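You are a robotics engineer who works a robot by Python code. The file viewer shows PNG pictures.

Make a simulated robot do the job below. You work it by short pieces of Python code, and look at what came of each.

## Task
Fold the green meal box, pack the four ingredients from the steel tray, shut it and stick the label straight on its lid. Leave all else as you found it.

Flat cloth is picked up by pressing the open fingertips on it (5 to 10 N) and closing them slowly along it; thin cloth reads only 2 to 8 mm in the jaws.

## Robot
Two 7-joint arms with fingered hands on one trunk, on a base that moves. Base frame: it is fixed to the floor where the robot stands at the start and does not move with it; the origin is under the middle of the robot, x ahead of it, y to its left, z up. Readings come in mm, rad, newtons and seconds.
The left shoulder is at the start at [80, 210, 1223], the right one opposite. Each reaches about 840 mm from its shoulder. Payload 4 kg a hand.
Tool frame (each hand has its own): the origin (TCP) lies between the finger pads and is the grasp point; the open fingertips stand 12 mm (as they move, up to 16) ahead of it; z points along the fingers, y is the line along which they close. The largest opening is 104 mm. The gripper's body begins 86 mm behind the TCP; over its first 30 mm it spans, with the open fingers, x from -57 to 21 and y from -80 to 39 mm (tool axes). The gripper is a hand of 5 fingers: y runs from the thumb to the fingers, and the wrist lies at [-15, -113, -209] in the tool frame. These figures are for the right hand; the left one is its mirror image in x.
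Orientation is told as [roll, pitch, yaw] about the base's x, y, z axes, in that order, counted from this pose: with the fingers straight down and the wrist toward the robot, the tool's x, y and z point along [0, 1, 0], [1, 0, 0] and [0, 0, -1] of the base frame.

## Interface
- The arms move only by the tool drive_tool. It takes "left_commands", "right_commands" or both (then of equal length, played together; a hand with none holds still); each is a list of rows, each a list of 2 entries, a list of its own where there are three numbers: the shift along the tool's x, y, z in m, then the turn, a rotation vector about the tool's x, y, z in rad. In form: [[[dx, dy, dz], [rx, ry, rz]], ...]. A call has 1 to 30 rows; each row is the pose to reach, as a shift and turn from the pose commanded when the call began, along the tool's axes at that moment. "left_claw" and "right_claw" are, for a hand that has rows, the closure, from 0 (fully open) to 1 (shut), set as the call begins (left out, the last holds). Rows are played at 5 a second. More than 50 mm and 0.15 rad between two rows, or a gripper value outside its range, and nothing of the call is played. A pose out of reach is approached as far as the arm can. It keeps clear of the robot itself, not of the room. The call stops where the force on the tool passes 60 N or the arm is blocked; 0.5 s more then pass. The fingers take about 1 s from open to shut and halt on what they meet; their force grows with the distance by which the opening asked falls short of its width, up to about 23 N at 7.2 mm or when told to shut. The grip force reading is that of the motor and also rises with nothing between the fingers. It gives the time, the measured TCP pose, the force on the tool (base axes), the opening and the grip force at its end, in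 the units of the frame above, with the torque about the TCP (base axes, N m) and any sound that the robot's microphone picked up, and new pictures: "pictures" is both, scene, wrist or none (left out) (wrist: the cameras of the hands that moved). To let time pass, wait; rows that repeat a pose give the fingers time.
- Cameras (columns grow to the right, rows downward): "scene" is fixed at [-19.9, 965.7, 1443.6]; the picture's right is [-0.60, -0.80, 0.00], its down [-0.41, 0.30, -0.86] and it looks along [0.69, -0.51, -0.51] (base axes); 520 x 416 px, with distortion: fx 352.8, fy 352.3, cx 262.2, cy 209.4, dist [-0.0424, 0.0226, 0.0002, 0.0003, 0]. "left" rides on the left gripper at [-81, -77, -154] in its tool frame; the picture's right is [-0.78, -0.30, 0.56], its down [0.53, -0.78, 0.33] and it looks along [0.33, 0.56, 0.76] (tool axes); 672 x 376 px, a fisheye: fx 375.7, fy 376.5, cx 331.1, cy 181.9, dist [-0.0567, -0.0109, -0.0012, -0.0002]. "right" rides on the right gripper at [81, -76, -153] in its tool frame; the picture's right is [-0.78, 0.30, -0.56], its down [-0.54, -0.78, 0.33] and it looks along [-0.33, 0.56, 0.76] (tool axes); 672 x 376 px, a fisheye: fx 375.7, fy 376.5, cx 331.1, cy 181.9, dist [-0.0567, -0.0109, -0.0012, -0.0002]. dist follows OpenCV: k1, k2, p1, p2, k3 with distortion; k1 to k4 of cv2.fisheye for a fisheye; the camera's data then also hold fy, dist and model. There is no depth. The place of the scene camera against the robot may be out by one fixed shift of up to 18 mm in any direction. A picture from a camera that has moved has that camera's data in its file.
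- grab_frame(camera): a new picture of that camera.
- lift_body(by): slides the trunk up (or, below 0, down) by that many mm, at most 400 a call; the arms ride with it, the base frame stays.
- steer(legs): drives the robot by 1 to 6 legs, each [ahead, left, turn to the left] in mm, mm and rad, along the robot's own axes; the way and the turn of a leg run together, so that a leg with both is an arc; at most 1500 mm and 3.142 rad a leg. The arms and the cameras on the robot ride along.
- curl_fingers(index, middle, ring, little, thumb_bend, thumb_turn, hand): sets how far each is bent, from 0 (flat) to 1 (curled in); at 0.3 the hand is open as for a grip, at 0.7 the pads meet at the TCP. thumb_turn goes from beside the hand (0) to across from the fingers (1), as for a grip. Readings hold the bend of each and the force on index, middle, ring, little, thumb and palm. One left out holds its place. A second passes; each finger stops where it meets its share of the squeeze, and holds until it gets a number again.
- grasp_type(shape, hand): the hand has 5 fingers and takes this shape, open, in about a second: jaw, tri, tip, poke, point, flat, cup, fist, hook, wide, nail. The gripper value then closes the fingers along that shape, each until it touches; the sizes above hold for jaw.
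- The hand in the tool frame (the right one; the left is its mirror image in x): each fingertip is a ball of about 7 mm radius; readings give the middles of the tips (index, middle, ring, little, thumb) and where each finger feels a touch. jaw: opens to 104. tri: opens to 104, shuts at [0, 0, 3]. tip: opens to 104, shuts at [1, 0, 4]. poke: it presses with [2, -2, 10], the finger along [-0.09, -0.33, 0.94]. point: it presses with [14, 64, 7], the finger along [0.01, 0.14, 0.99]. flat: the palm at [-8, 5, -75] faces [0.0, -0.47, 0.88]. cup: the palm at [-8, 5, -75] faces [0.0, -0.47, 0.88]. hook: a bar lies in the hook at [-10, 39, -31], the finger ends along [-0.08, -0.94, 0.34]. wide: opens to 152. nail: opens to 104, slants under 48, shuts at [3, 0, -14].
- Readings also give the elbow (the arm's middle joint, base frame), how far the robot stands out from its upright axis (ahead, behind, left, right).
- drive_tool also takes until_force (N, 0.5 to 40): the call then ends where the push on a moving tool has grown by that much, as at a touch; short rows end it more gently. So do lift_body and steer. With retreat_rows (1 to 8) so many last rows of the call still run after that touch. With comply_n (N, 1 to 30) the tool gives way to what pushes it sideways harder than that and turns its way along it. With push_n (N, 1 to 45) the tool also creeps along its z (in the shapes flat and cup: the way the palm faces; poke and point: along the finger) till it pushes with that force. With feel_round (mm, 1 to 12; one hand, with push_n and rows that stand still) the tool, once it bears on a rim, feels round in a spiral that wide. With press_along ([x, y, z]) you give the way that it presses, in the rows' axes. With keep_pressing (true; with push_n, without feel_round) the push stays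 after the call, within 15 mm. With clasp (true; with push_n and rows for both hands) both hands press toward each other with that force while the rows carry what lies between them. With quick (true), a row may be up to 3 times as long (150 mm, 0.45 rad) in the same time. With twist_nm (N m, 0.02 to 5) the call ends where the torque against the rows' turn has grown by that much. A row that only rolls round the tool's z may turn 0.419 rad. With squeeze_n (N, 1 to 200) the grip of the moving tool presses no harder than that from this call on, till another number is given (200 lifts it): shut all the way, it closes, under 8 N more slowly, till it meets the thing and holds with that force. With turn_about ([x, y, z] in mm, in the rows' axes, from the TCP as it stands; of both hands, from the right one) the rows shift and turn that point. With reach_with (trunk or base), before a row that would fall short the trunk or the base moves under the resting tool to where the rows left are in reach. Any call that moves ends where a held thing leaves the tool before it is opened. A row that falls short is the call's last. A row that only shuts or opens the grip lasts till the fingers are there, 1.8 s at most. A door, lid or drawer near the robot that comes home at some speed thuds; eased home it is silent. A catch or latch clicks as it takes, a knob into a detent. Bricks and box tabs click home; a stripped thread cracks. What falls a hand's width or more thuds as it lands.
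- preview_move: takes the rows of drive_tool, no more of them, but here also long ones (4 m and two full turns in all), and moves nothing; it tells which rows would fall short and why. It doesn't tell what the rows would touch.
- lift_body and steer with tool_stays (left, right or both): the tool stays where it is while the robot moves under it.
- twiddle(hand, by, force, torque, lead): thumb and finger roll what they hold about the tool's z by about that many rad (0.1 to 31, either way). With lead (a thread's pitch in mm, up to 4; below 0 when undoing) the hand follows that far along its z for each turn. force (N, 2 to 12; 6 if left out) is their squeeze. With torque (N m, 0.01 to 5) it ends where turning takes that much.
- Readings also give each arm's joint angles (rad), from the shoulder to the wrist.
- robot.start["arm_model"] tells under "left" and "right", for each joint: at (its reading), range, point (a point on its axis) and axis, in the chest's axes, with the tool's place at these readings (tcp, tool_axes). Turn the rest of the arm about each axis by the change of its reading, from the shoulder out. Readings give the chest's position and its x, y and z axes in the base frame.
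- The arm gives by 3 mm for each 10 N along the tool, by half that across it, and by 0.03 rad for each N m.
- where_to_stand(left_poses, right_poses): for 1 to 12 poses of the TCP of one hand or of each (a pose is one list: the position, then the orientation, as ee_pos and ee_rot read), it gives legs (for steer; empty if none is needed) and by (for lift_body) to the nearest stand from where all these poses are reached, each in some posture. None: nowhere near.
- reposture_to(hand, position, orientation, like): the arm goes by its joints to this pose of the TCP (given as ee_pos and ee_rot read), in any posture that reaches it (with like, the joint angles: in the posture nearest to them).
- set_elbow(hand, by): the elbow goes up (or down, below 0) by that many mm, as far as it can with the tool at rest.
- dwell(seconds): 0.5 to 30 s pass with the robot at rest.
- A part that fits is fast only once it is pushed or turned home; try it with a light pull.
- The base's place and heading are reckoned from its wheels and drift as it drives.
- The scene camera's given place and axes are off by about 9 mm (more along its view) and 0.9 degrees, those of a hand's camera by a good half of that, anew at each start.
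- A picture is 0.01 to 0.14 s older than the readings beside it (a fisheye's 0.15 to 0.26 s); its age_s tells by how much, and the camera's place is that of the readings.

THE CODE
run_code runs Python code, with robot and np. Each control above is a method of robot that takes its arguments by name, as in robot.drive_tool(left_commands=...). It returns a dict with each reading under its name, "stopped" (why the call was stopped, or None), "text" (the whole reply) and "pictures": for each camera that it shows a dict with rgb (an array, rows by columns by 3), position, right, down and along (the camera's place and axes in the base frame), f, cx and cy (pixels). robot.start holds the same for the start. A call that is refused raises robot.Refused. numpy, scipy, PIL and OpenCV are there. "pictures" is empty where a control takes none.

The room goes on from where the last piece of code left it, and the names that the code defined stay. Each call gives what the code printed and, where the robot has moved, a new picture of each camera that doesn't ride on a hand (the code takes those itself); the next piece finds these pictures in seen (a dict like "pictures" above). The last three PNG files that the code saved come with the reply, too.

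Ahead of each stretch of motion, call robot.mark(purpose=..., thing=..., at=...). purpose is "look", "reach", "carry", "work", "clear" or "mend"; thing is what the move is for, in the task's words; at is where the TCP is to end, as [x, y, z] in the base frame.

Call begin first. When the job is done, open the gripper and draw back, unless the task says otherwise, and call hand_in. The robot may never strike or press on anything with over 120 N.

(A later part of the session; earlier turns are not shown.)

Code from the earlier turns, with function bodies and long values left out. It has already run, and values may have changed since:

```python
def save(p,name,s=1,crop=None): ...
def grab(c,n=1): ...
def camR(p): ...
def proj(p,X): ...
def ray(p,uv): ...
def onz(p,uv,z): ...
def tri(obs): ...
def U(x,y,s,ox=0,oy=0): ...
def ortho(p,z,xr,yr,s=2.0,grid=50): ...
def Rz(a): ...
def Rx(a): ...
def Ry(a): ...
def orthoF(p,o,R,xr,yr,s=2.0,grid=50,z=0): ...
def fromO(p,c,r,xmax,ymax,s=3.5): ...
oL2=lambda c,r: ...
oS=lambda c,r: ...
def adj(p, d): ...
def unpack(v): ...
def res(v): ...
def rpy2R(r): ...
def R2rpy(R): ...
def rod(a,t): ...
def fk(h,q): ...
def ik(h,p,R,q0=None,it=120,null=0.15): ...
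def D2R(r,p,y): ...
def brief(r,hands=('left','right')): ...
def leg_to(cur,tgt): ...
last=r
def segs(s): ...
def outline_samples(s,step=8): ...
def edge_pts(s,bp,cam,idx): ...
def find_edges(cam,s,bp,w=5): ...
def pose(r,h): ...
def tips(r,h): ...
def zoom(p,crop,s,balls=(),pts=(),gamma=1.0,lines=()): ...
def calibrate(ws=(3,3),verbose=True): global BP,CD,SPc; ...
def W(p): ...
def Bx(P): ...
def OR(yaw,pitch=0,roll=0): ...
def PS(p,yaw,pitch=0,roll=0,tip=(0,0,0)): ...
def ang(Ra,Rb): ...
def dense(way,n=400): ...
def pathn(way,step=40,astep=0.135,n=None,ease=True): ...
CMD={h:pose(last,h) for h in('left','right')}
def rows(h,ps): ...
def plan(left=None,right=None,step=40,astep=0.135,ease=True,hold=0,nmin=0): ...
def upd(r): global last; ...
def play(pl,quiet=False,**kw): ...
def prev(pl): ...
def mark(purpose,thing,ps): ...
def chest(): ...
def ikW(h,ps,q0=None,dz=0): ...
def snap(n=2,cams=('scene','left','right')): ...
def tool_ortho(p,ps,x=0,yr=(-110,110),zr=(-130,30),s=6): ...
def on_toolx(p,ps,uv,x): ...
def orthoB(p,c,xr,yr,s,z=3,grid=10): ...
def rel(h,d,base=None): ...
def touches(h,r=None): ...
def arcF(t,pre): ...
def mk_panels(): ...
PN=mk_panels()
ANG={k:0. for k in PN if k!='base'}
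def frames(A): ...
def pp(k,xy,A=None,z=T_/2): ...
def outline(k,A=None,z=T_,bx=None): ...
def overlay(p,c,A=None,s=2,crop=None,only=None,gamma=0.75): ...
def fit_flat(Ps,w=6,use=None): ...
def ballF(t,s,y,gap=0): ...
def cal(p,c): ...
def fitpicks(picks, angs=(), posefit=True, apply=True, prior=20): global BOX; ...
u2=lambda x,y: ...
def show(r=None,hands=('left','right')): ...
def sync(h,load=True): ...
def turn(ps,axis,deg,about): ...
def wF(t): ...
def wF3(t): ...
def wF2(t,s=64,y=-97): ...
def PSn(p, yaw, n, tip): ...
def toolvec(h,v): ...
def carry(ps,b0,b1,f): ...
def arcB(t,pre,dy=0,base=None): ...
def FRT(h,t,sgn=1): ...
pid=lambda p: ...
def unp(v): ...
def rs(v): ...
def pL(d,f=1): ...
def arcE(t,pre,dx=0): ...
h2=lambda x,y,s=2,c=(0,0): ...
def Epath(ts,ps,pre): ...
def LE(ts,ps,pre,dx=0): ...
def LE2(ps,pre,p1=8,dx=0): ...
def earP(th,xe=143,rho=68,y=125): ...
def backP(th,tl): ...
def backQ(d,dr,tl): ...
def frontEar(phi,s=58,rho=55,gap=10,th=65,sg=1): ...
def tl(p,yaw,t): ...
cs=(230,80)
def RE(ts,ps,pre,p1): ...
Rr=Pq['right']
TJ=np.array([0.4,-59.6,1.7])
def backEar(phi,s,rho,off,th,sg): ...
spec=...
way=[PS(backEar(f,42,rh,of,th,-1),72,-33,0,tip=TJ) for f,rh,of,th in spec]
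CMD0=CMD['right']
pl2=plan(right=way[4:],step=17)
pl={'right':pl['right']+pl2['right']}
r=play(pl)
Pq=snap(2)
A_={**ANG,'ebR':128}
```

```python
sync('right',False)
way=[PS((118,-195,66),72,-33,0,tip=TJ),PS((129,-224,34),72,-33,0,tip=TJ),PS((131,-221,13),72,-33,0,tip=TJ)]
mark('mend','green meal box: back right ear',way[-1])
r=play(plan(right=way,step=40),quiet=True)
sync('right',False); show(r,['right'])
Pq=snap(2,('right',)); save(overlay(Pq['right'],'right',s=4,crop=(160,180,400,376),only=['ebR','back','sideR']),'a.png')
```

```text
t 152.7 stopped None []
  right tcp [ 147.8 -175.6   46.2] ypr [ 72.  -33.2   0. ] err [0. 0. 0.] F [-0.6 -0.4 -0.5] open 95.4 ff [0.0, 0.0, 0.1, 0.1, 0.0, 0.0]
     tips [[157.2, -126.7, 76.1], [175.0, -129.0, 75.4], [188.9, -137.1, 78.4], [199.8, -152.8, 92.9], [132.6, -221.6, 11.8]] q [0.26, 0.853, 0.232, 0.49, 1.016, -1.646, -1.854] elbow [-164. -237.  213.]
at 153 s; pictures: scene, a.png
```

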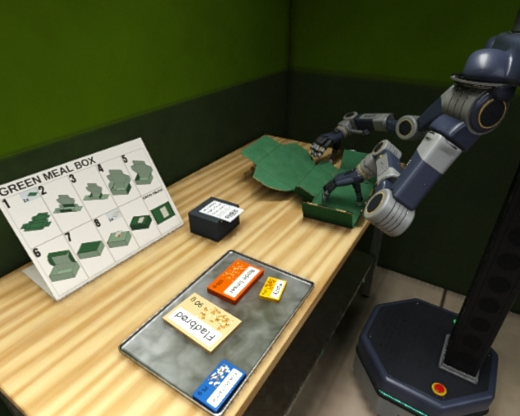

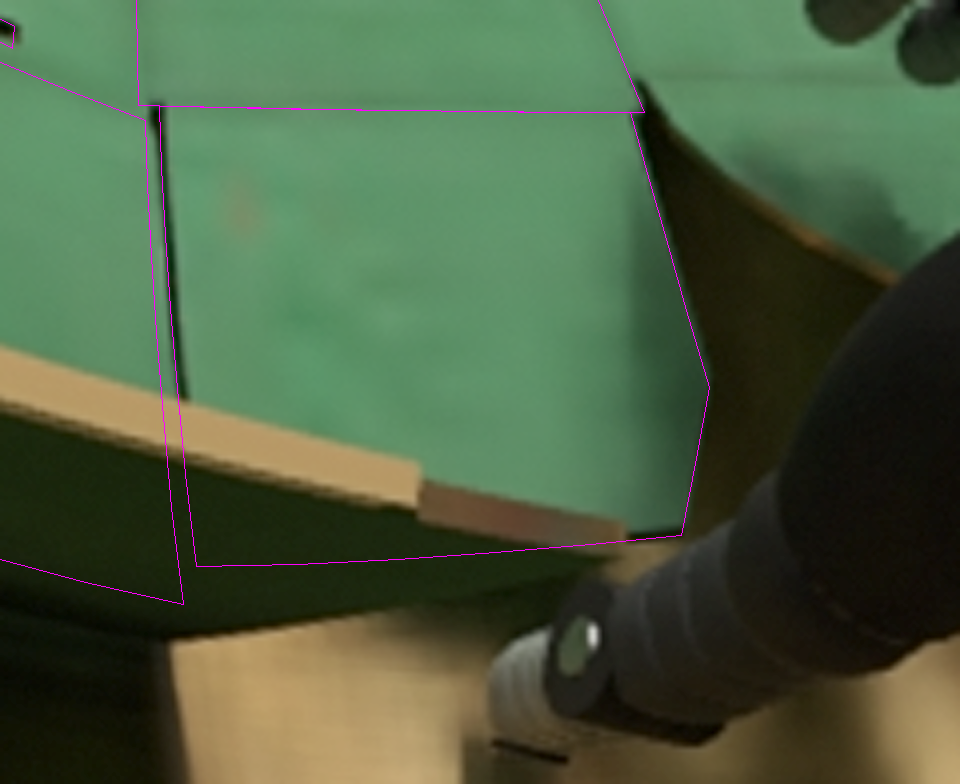

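```python
b=rel('right',(0,22,0))
mark('work','green meal box: back right ear',b)
r=play(plan(right=[b],step=4.5,ease=False),until_force=4.0)
Pq=snap(2,('right',)); save(overlay(Pq['right'],'right',s=4,crop=(160,180,400,376),only=['ebR','back','sideR']),'a.png')
```

```text
t 154.6 stopped stopped in row 5 (right hand): the force on the tool changed by as much as was asked; the commanded pose now lies on the row's line, as far along as the tool got []
  right tcp [ 148.3 -159.2   47.5] ypr [ 71.9 -32.9  -0.2] err [-0.1 -0.9 -0. ] F [-0.3 -4.9 -1.3] open 95.5 ff [0.1, 0.0, 0.0, 0.0, 4.7, 0.1]
     tips [[157.8, -110.2, 77.1], [175.7, -112.6, 76.4], [189.5, -120.6, 79.6], [200.3, -136.3, 94.1], [133.1, -207.3, 13.6]] q [0.216, 0.819, 0.237, 0.555, 1.023, -1.63, -1.819] elbow [-168. -230.  206.]
   touches right [(4, [132.0, -204.7, 20.3], 'off', [-1.0, 2.7, 6.7])]
at 155 s; pictures: scene, a.png
```

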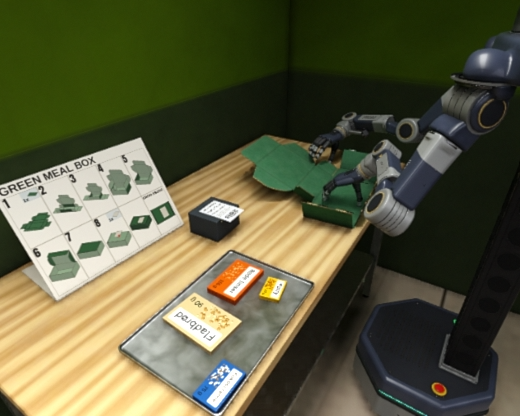

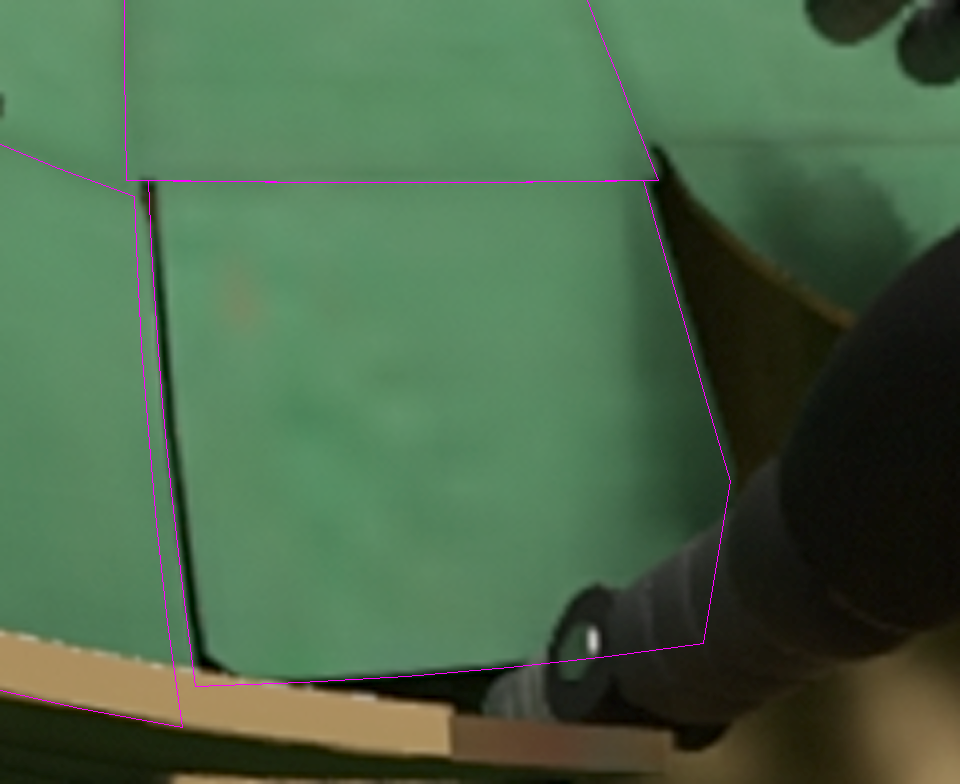

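```python
c0=Bx(CMD['right'][0]+CMD['right'][1]@TJ); ref=backEar(0,47,81,9,25.6,-1); dd=c0-ref; print(c0,ref,dd)
spec=[(6,80.7,9,28),(16,80.3,9,31),(30,79.5,9,32),(45,78,9,31),(70,75.5,9,28),(100,72,9,25),(115,71,9,23),(128,70,9,22)]
way=[PS(backEar(f,47,rh,of,th,-1)+dd*max(0,1-f/90),72,-33,0,tip=TJ) for f,rh,of,th in spec]
mark('work','green meal box: back right ear',way[-1])
pl=plan(right=way[:3],step=11,ease=True); r=play(pl)
if r['right_finger forces'][4]>0.5:
    r=play(plan(right=way[3:],step=17))
Pq=snap(2); A_={**ANG,'ebR':128}; save(overlay(Pq['right'],'right',A=A_,s=2),'a.png'); save(overlay(Pq['scene'],'scene',A=A_,s=4,crop=(230,80,450,270)),'b.png')
```

```text
[ 132.67 -204.73   13.47] [ 133.27 -206.     13.69] [-0.6   1.27 -0.23]
t 156.3 stopped None []
  right tcp [ 125.7 -148.6   86.5] ypr [ 72.2 -33.    0.5] err [ 0.7  2.4 -0.7] F [ 1.  -1.2  0.6] open 95.9 ff [0.0, 0.1, 0.0, 0.1, 0.9, 0.0]
     tips [[134.9, -99.6, 116.2], [152.8, -101.7, 115.4], [166.8, -109.6, 118.3], [177.9, -125.2, 132.7], [110.9, -190.8, 53.2]] q [0.175, 0.717, 0.251, 0.859, 1.049, -1.73, -1.634] elbow [-186. -208.  187.]
   touches right [(4, [107.6, -187.9, 63.3], 'off', [-3.3, 2.9, 10.1])]
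t 158.8 stopped None []
  right tcp [119.7 -39.1 108.2] ypr [ 72.2 -32.8   0.5] err [-3.7  3.4 -1.1] F [-0.2 -0.6  0.6] open 91.4 ff [0.1, 0.1, 0.0, 0.1, 0.5, 0.0]
     tips [[128.9, 10.1, 137.7], [146.8, 7.9, 136.9], [160.8, 0.0, 139.9], [171.9, -15.5, 154.3], [106.0, -81.9, 76.5]] q [-0.068, 0.595, 0.229, 1.119, 1.087, -1.569, -1.422] elbow [-211. -168.  163.]
   touches right [(4, [106.8, -75.6, 73.8], 'off', [0.8, 6.2, -2.8])]
at 159 s; pictures: scene, a.png, b.png
```

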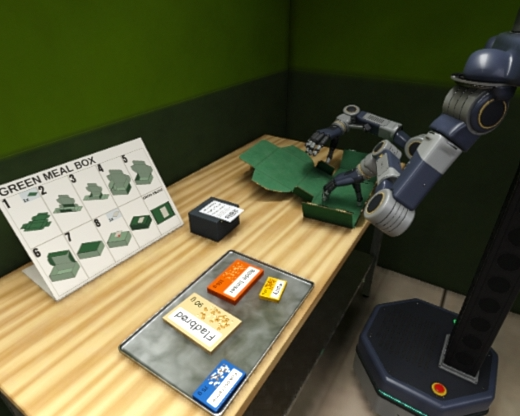

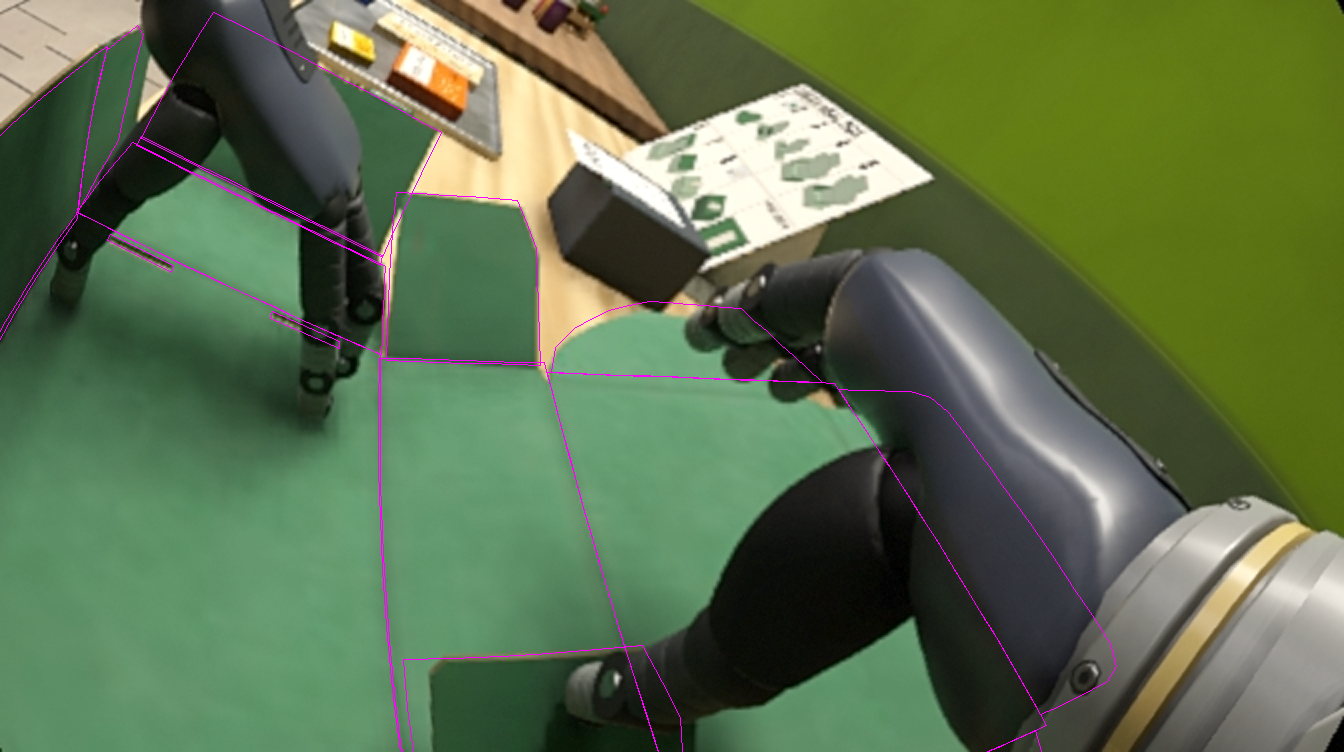

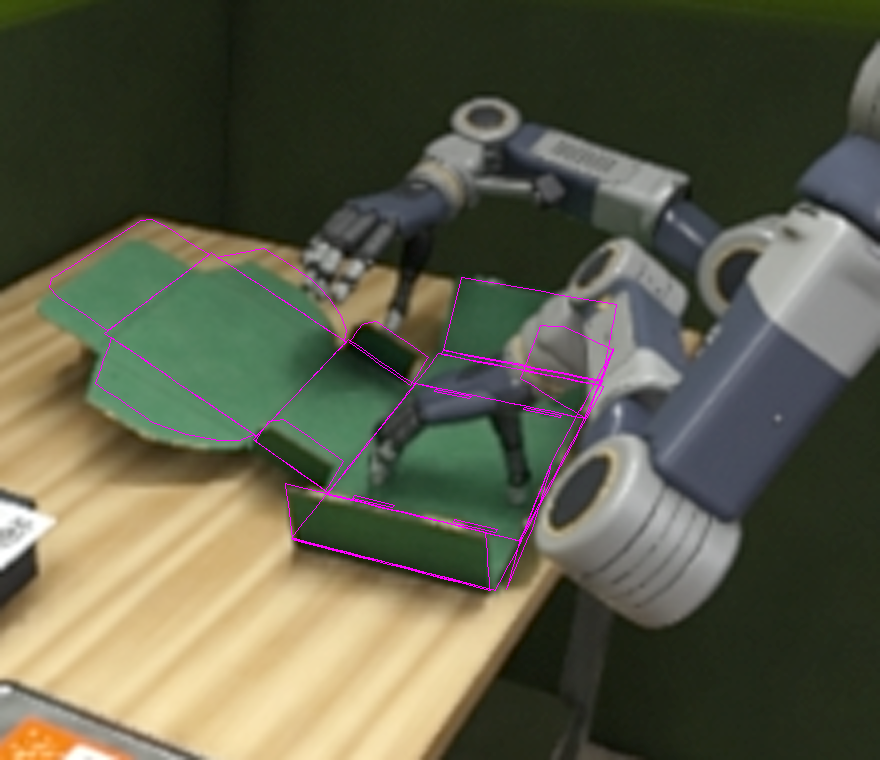

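```python
sync('right',False); TJ=np.array(last['right_fingertips'][4]); print(TJ)
way=[PS((98,-122,92),73,-34,0,tip=TJ),PS((72,-195,112),78,-38,0,tip=TJ),PS((20,-268,104),83,-42,0,tip=TJ),PS((3,-276,62),85,-45,0,tip=TJ),PS((3,-246,14),85,-45,0,tip=TJ)]
mark('reach','green meal box: right side wall',way[-1])
pl=plan(right=way,step=40); prev(pl)
r=play(pl)
Pq=snap(2); ANG['ebR']=67; save(overlay(Pq['right'],'right',s=2),'a.png'); save(overlay(Pq['scene'],'scene',s=4,crop=(230,80,450,270)),'b.png')
# centre of mass of the blank
def com(A):
    m=0;c=np.zeros(3)
    for k,(pa,hp,ax,ol) in PN.items():
        P_=np.array(ol,float); x,y=P_[:,0],P_[:,1]; x1,y1=np.roll(x,-1),np.roll(y,-1); cr=x*y1-x1*y; a=cr.sum()/2; cx=((x+x1)*cr).sum()/6/a; cy=((y+y1)*cr).sum()/6/a
        c+=abs(a)*pp(k,(cx,cy),A); m+=abs(a)
    return c/m
print(com(ANG),com({**ANG,'sideR':45}))
```

```text
[ -0.1 -54.9   2.3]
10 rows: every row is in reach
t 161.4 stopped None []
  right tcp [   7.5 -212.    54.4] ypr [ 85.5 -45.1  -0.6] err [ 1.4 -3.1 -0. ] F [0.4 0.  0.6] open 96.6 ff [0.0, 0.0, 0.0, 0.0, 0.0, 0.0]
     tips [[4.7, -169.4, 93.8], [22.6, -167.6, 93.9], [37.9, -172.8, 96.4], [51.7, -188.4, 108.2], [4.5, -252.2, 10.2]] q [0.733, 0.665, -0.504, 0.71, 1.632, -1.944, -1.902] elbow [-258. -300.  178.]
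[86.    0.86 40.69] [86.    4.9  46.16]
at 162 s; pictures: scene, a.png, b.png
```

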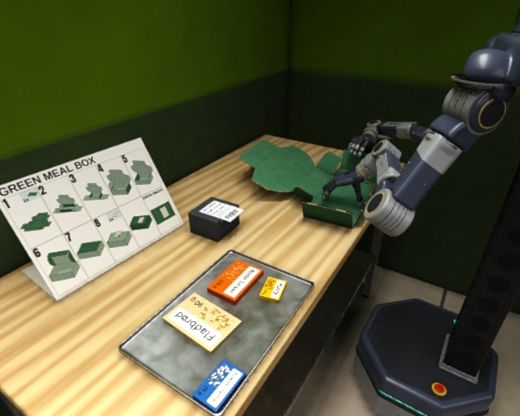

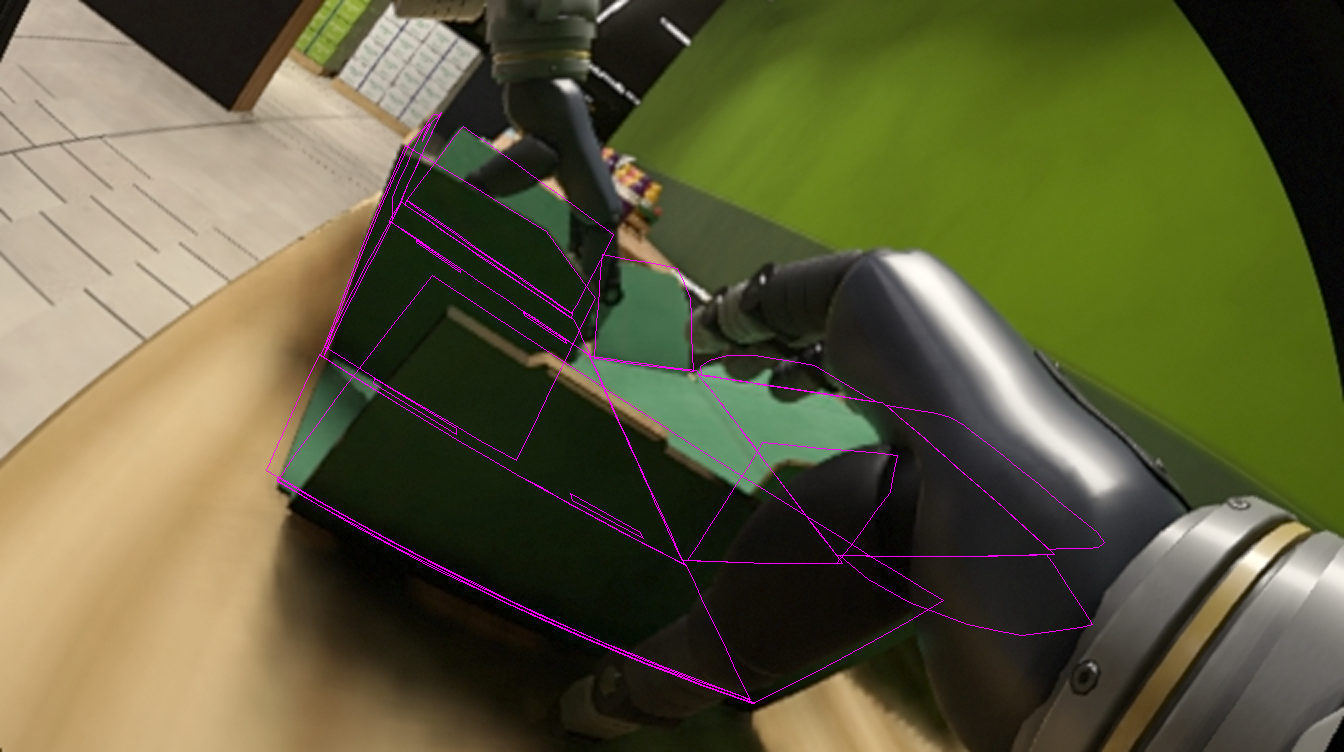

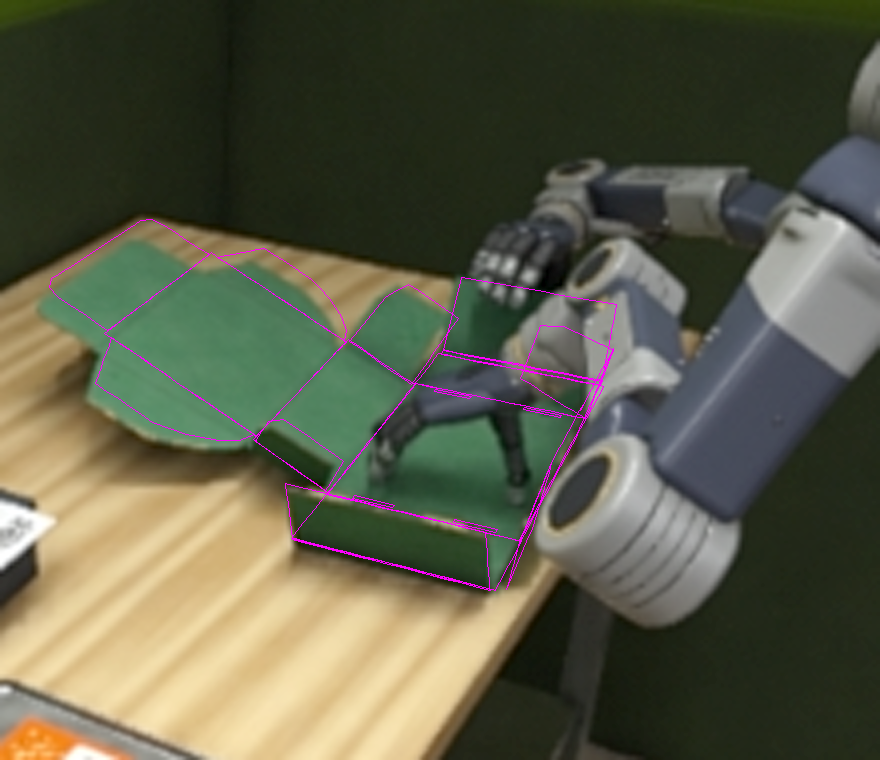

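```python
sync('right',False); TJ=np.array([0,-60,2.])
b=rel('right',(0,32,-0.5))
mark('work','green meal box: right side wall',b)
r=play(plan(right=[b],step=5,ease=False),until_force=4.0)
print(r['right_fingertips'])
Pq=snap(2,('right',)); save(overlay(Pq['right'],'right',s=2,only=['sideR','topR','inR']),'a.png')
```

```text
t 164.0 stopped stopped in row 7 (right hand): the force on the tool changed by as much as was asked; the commanded pose now lies on the row's line, as far along as the tool got []
  right tcp [   9.6 -181.4   55.2] ypr [ 85.4 -44.8  -0.7] err [ 0.1 -0.8  0.2] F [ 1.1 -3.8 -0.2] open 98.8 ff [0.1, 0.1, 0.0, 0.0, 4.4, 0.0]
     tips [[6.9, -138.5, 94.3], [24.9, -136.8, 94.5], [40.1, -142.0, 97.0], [53.9, -157.6, 108.9], [6.6, -224.0, 11.5]] q [0.705, 0.597, -0.497, 0.824, 1.623, -1.894, -1.845] elbow [-269. -280.  164.]
   touches right [(4, [6.0, -217.8, 12.0], 'off', [-0.5, 6.2, 0.5])]
[[6.2, 57.7, 2.1], [-11.5, 60.1, 4.5], [-27.2, 59.0, 0.1], [-42.4, 57.2, -18.3], [-0.4, -61.1, 0.9]]
at 164 s; pictures: scene, a.png
```

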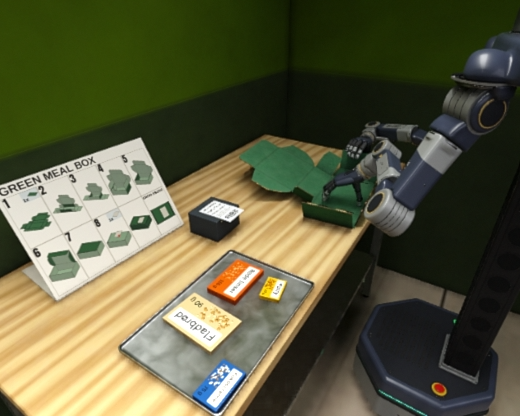

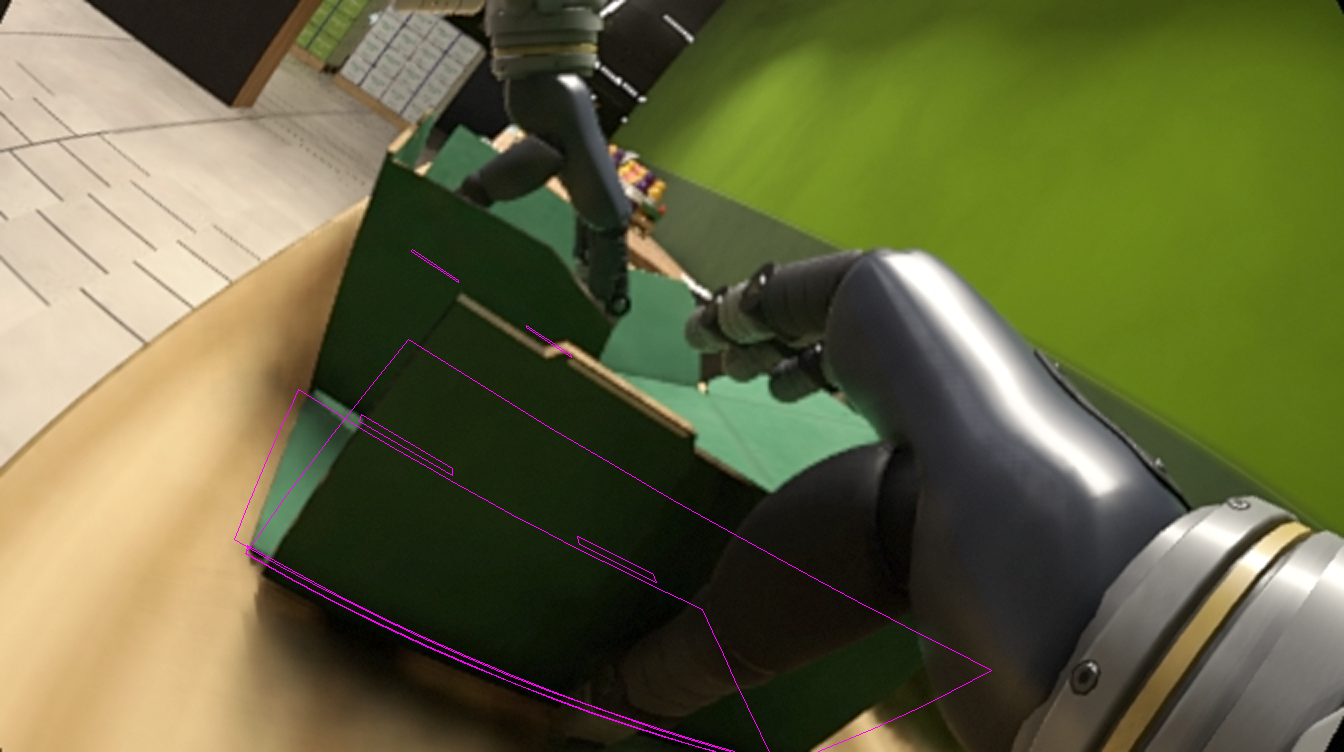

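```python
c0=Bx(CMD['right'][0]+CMD['right'][1]@TJ); print(c0); baseR=CMD['right']
def sideP(ts,a,b,x=6,sg=-1):
    t=np.radians(ts); return np.array([x,sg*(128+a*np.cos(t)-b*np.sin(t)),1.5+a*np.sin(t)+b*np.cos(t)])
a0=-c0[1]-128; b0=c0[2]-1.5; print(a0,b0)
def SP(ts,a,b): return rel('right',sideP(ts,a,b,c0[0])-c0,baseR)
way=[SP(0,a0-1.3,b0),SP(8,a0-1.5,b0-1),SP(20,a0-1.3,b0-2.4),SP(35,a0-0.8,b0-4.3)]
mark('work','green meal box: right side wall',SP(88,a0,-1))
r=play(plan(right=way,step=10))
if r['right_finger forces'][4]>1:
    way=[SP(52,a0-0.2,b0-6.4),SP(70,a0+0.3,b0-8.6),SP(88,a0+0.3,b0-11)]
    r=play(plan(right=way,step=15))
show(r,['left'])
Pq=snap(2); A_={**ANG,'sideR':88,'ebR':92,'efR':92}; save(overlay(Pq['right'],'right',A=A_,s=2,only=['sideR','topR','inR','front','base']),'a.png'); save(overlay(Pq['scene'],'scene',A=A_,s=6,crop=(280,120,420,240)),'b.png'); save(overlay(Pq['left'],'left',A=A_,s=2),'c.png')
```

```text
[   6.19 -221.35   11.05]
93.34618903844057 9.5532136053547
t 166.0 stopped None []
  right tcp [   9.9 -162.4  104.3] ypr [ 85.4 -44.6  -0.7] err [ 0.4 -2.4  1.5] F [-0.3 -6.3  2.7] open 96.5 ff [0.0, 0.0, 0.0, 0.0, 6.4, 0.0]
     tips [[7.1, -119.5, 143.2], [25.1, -117.6, 143.4], [40.4, -122.9, 145.9], [54.1, -138.4, 157.8], [5.9, -203.3, 61.6]] q [0.7, 0.553, -0.471, 1.052, 1.651, -1.883, -1.644] elbow [-273. -276.  159.]
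   touches right [(4, [5.7, -197.5, 59.0], 'off', [-0.3, 5.8, -2.6])]
t 167.9 stopped None []
  right tcp [  8.1 -92.6 141.1] ypr [ 85.6 -44.7  -1. ] err [-1.4 -0.7  2.1] F [ 0.1 -1.2  5.4] open 96.8 ff [0.0, 0.0, 0.0, 0.1, 5.4, 0.0]
     tips [[5.2, -49.7, 180.1], [23.2, -47.9, 180.4], [38.4, -53.2, 182.9], [52.1, -68.7, 194.9], [4.9, -131.5, 98.7]] q [0.609, 0.459, -0.475, 1.306, 1.656, -1.759, -1.459] elbow [-280. -250.  145.]
   touches right [(4, [5.4, -130.7, 93.7], 'off', [0.4, 0.9, -5.0])]
t 167.9 stopped None []
  left tcp [-7.  73.5 13.3] ypr [ 0.1 -2.1 -0.3] err [0.8 0.9 7. ] F [-1.1  3.6 22.5] open 92.1 ff [0.0, 7.4, 0.0, 0.0, 14.5, 0.0]
     tips [[52.5, 67.6, 12.6], [51.6, 84.1, 11.3], [51.8, 102.0, 14.0], [49.0, 116.8, 33.4], [-66.5, 72.8, 10.5]] q [0.812, 0.609, -1.902, 1.871, -0.087, -1.457, 1.332] elbow [-193.  381.  179.]
   touches left [(1, [55.4, 84.8, 4.1], 'off', [3.8, 0.7, -7.2]), (4, [-72.9, 70.5, 3.0], 'off', [-6.3, -2.4, -7.5])]
at 168 s; pictures: scene, a.png, b.png, c.png
```

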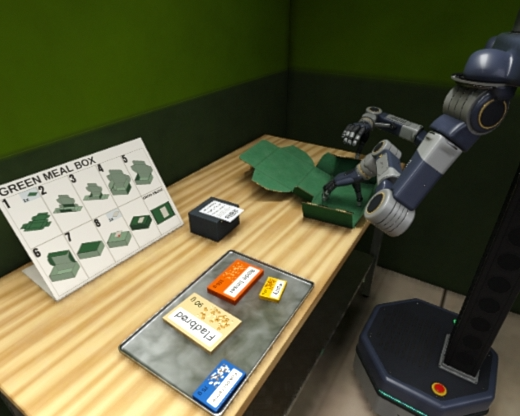

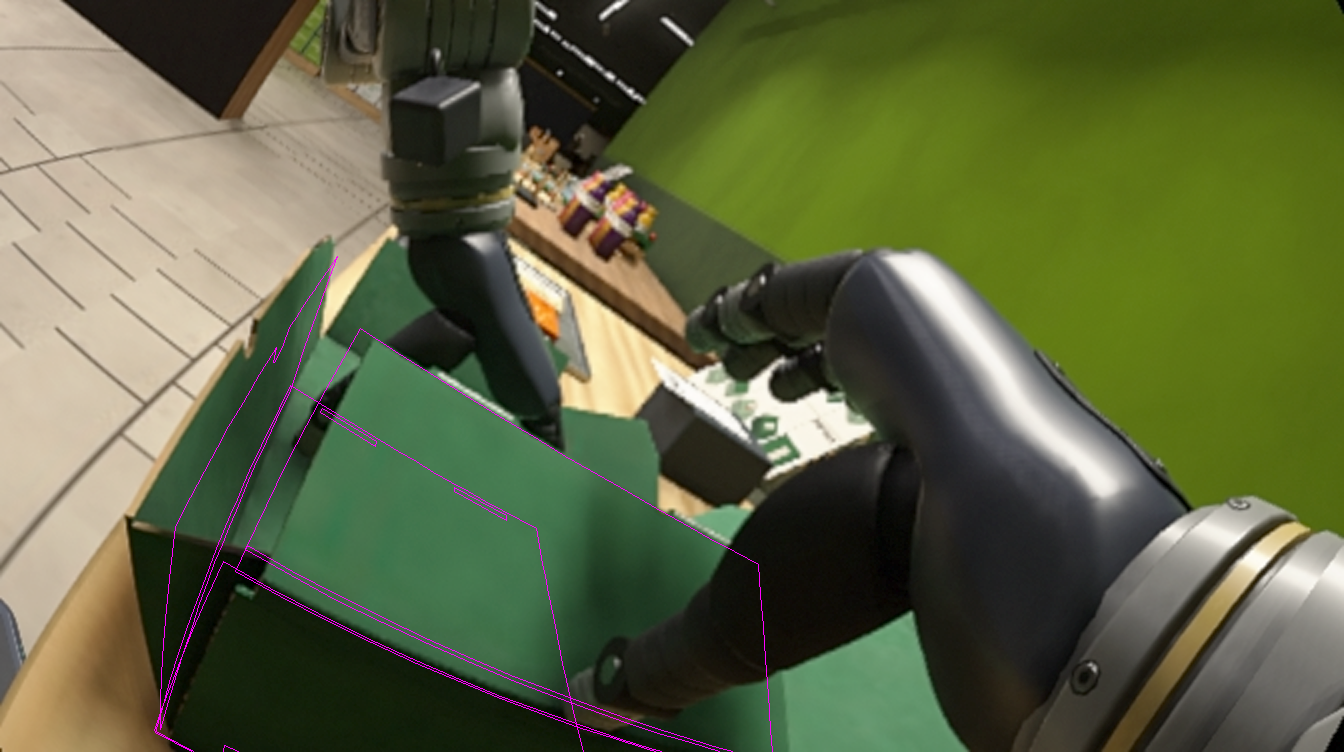

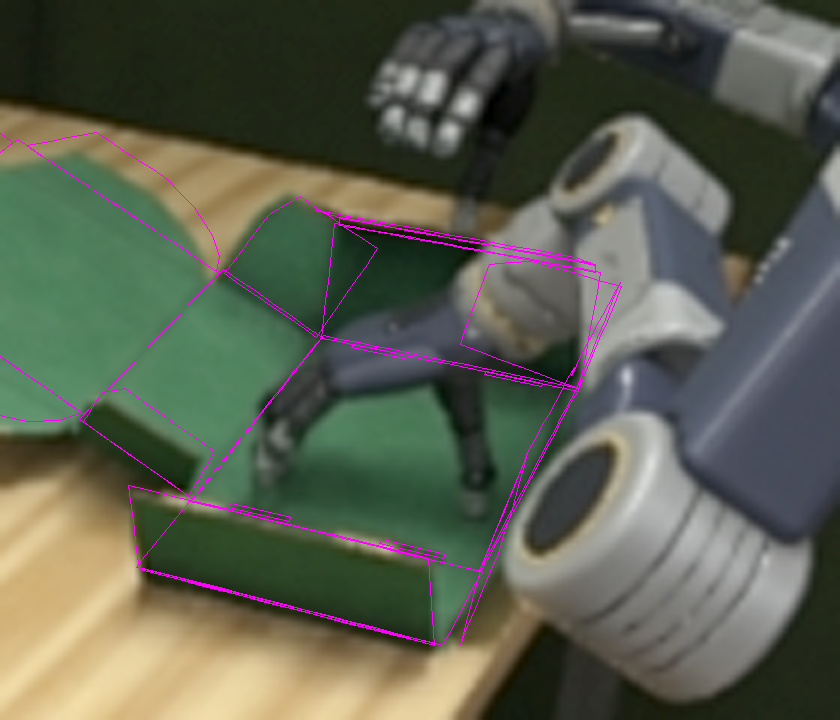

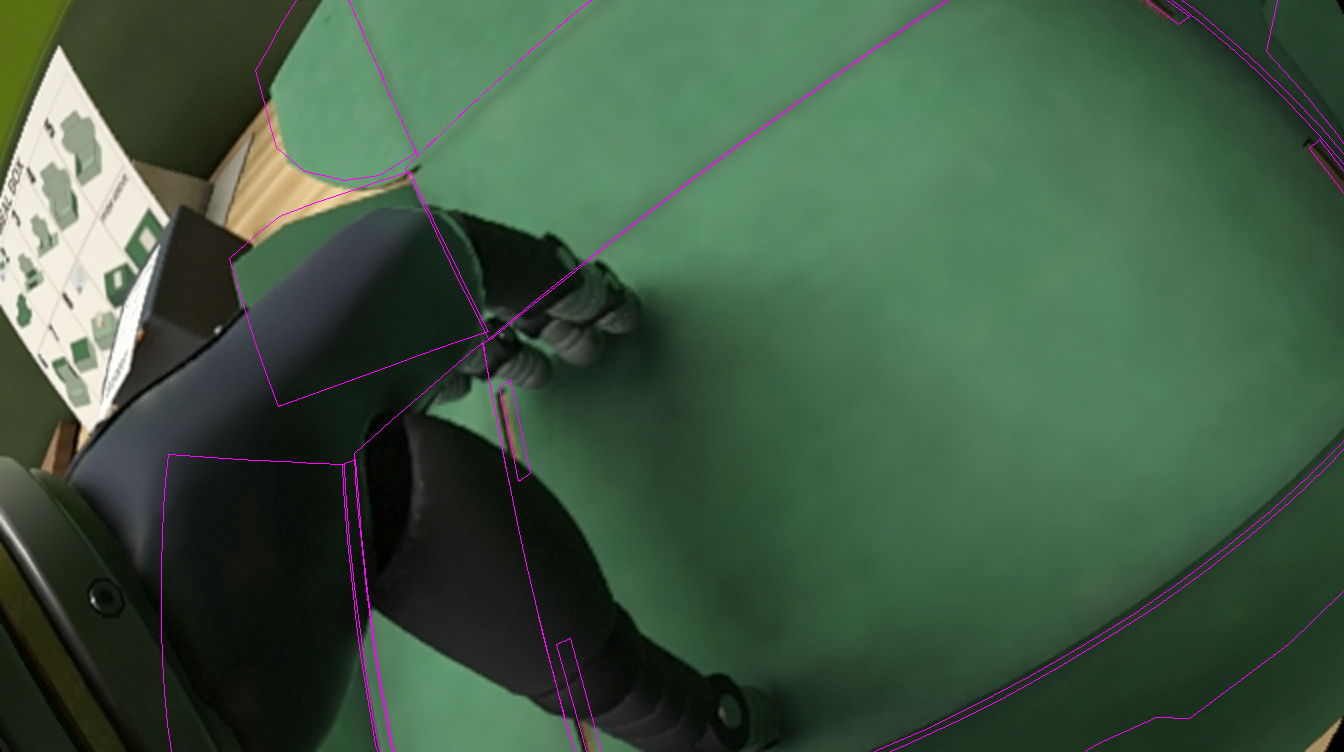

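```python
Rr=Pq['right'];S=Pq['scene']; ANG.update(sideR=88,ebR=92,efR=95,front=68,back=24)
picks=[('right',Rr,'front',(-169.4,-125),1.5,h2(129,519)),('right',Rr,'front',(-159,0),1.5,h2(251,349)),('right',Rr,'inR',(-81,-298),0,h2(371,337)),('right',Rr,'sideR',(-87.5,-211.5),1.5,h2(236,590)),('right',Rr,'base',(-87,-127),1.5,h2(166,738)),('scene',S,'dustL',(307,190.2),1.5,h2(87,397,4,cs))]
bx,A=fitpicks(picks,('front','inR','sideR','back'),prior=2)
save(overlay(Rr,'right',s=4,crop=(40,130,300,376),only=['sideR','topR','inR','front','base','efR'],gamma=0.5),'a.png')
save(zoom(Rr,(40,200,200,376),6,gamma=0.45),'b.png')
```

```text
shift [2.68 0.73] turn 0.84 {'front': 68.8, 'inR': 46.3, 'sideR': 85.0, 'back': 22.2} res [1.9 3.5 0.2 0.9 1.3 0. ]
at 168 s; pictures: a.png, b.png
```

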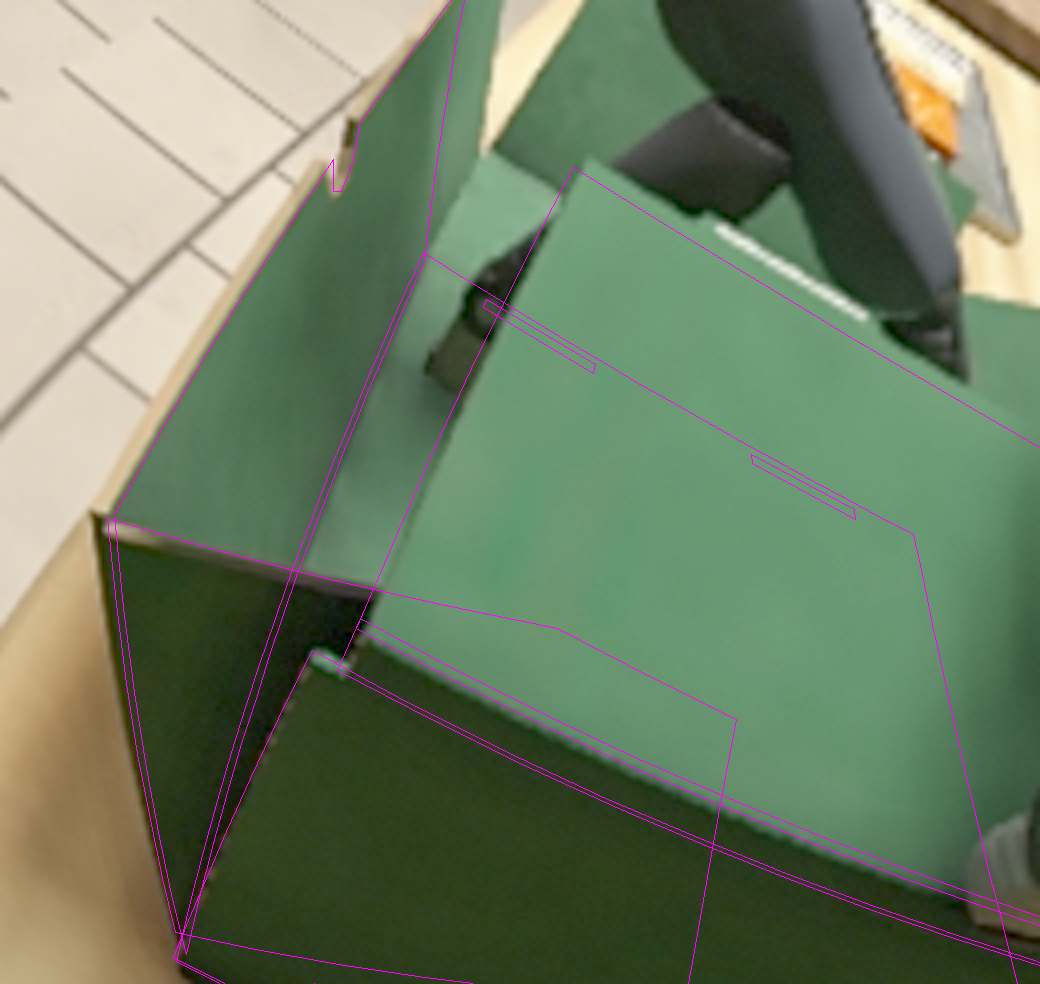

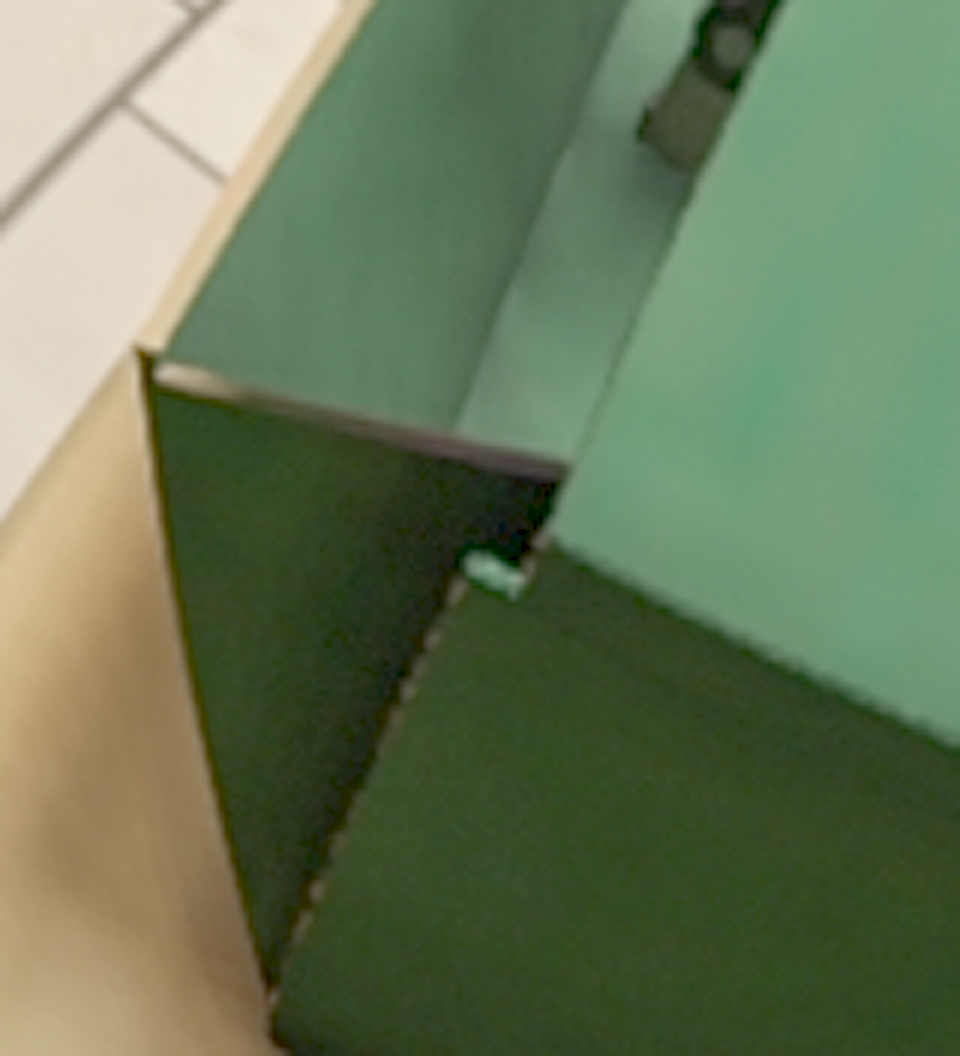

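```python
way=[SP(74,a0+0.6,b0-9),SP(60,a0+1.0,b0-7.3)]
mark('work','green meal box: right side wall',way[-1])
r=play(plan(right=way,step=15))
sync('left',True)
MJ=np.array([11,58,4.5])
ANG.update(sideR=60,ebR=67,efR=72,back=23,ebL=53)
c2=pp('ebL',(151.6,206.5)); print(c2)
w1=rel('left',(2,2,40)); w2=PS((70,115,100),0,0,0,tip=MJ); w3=PS(c2+[1.4,1,30],0,0,0,tip=MJ)
mark('reach','green meal box: left back ear',w3)
pl=plan(left=[w1,w2,w3],step=38); prev(pl)
r=play(pl)
r=upd(robot.curl_fingers(hand='left',thumb_bend=0.05)); show(r); print(r['left_fingertips'])
Pq=snap(3); save(overlay(Pq['left'],'left',s=2),'a.png'); save(overlay(Pq['scene'],'scene',s=4,crop=(230,80,450,270)),'b.png'); save(overlay(Pq['right'],'right',s=2),'c.png')
```

```text
t 169.3 stopped None []
  right tcp [   4.6 -133.2  129.6] ypr [ 84.6 -45.   -0.7] err [0.4 0.  1.4] F [ 1.1 -2.4  2.3] open 94.2 ff [0.0, 0.0, 0.1, 0.1, 3.3, 0.0]
     tips [[2.4, -90.5, 168.8], [20.4, -88.9, 169.0], [35.6, -94.4, 171.5], [49.1, -110.1, 183.4], [0.7, -170.6, 88.6]] q [0.658, 0.506, -0.447, 1.194, 1.66, -1.847, -1.532] elbow [-283. -259.  152.]
   touches right [(4, [0.2, -166.8, 86.1], 'off', [-0.5, 3.8, -2.5])]
[121.03 174.05  86.66]
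7 rows: every row is in reach
t 171.2 stopped None []
  left tcp [ 64.4 163.5 119.2] ypr [0.2 0.4 0.4] err [-0.1 -0.6 -2. ] F [-0.3 -0.6 -0.6] open 95.5 ff [0.1, 0.0, 0.0, 0.0, 0.0, 0.0]
     tips [[123.8, 157.8, 115.8], [122.8, 174.3, 114.8], [123.0, 192.1, 117.7], [121.1, 206.7, 137.4], [4.9, 163.5, 117.6]] q [0.913, 0.815, -1.478, 1.991, 0.333, -1.569, 0.949] elbow [-174.  424.  217.]
t 172.2 stopped None []
  left tcp [ 64.  163.7 118.9] ypr [0.2 0.4 0.4] err [-0.4 -0.4 -2.3] F [0.1 0.  1.3] open 120.7 ff [0.0, 0.0, 0.0, 0.0, 0.0, 0.0]
     tips [[123.4, 157.9, 115.5], [122.4, 174.4, 114.5], [122.7, 192.3, 117.4], [120.8, 206.9, 137.1], [-11.7, 165.2, 126.9]] q [0.915, 0.813, -1.48, 1.993, 0.33, -1.569, 0.949] elbow [-177.  424.  215.]
     mean F [ 0.11 -0.07 -0.02]
  right tcp [   3.7 -132.6  127.1] ypr [ 84.5 -45.   -0.6] err [-0.5  0.7 -1.1] F [-0.1 -0.6 -0.9] open 98.1 ff [0.1, 0.0, 0.1, 0.0, 0.3, 0.0]
     tips [[1.6, -89.8, 166.4], [19.5, -88.3, 166.5], [34.7, -93.7, 168.9], [48.3, -109.5, 180.8], [-0.7, -172.6, 84.4]] q [0.66, 0.499, -0.447, 1.197, 1.66, -1.847, -1.534] elbow [-285. -254.  153.]
     mean F [-0.13 -0.71  0.11]
[[-6.0, 59.4, 2.9], [10.5, 58.5, 4.1], [28.4, 58.8, 1.3], [43.1, 56.8, -18.3], [1.9, -75.8, -7.5]]
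at 172 s; pictures: scene, a.png, b.png, c.png
```

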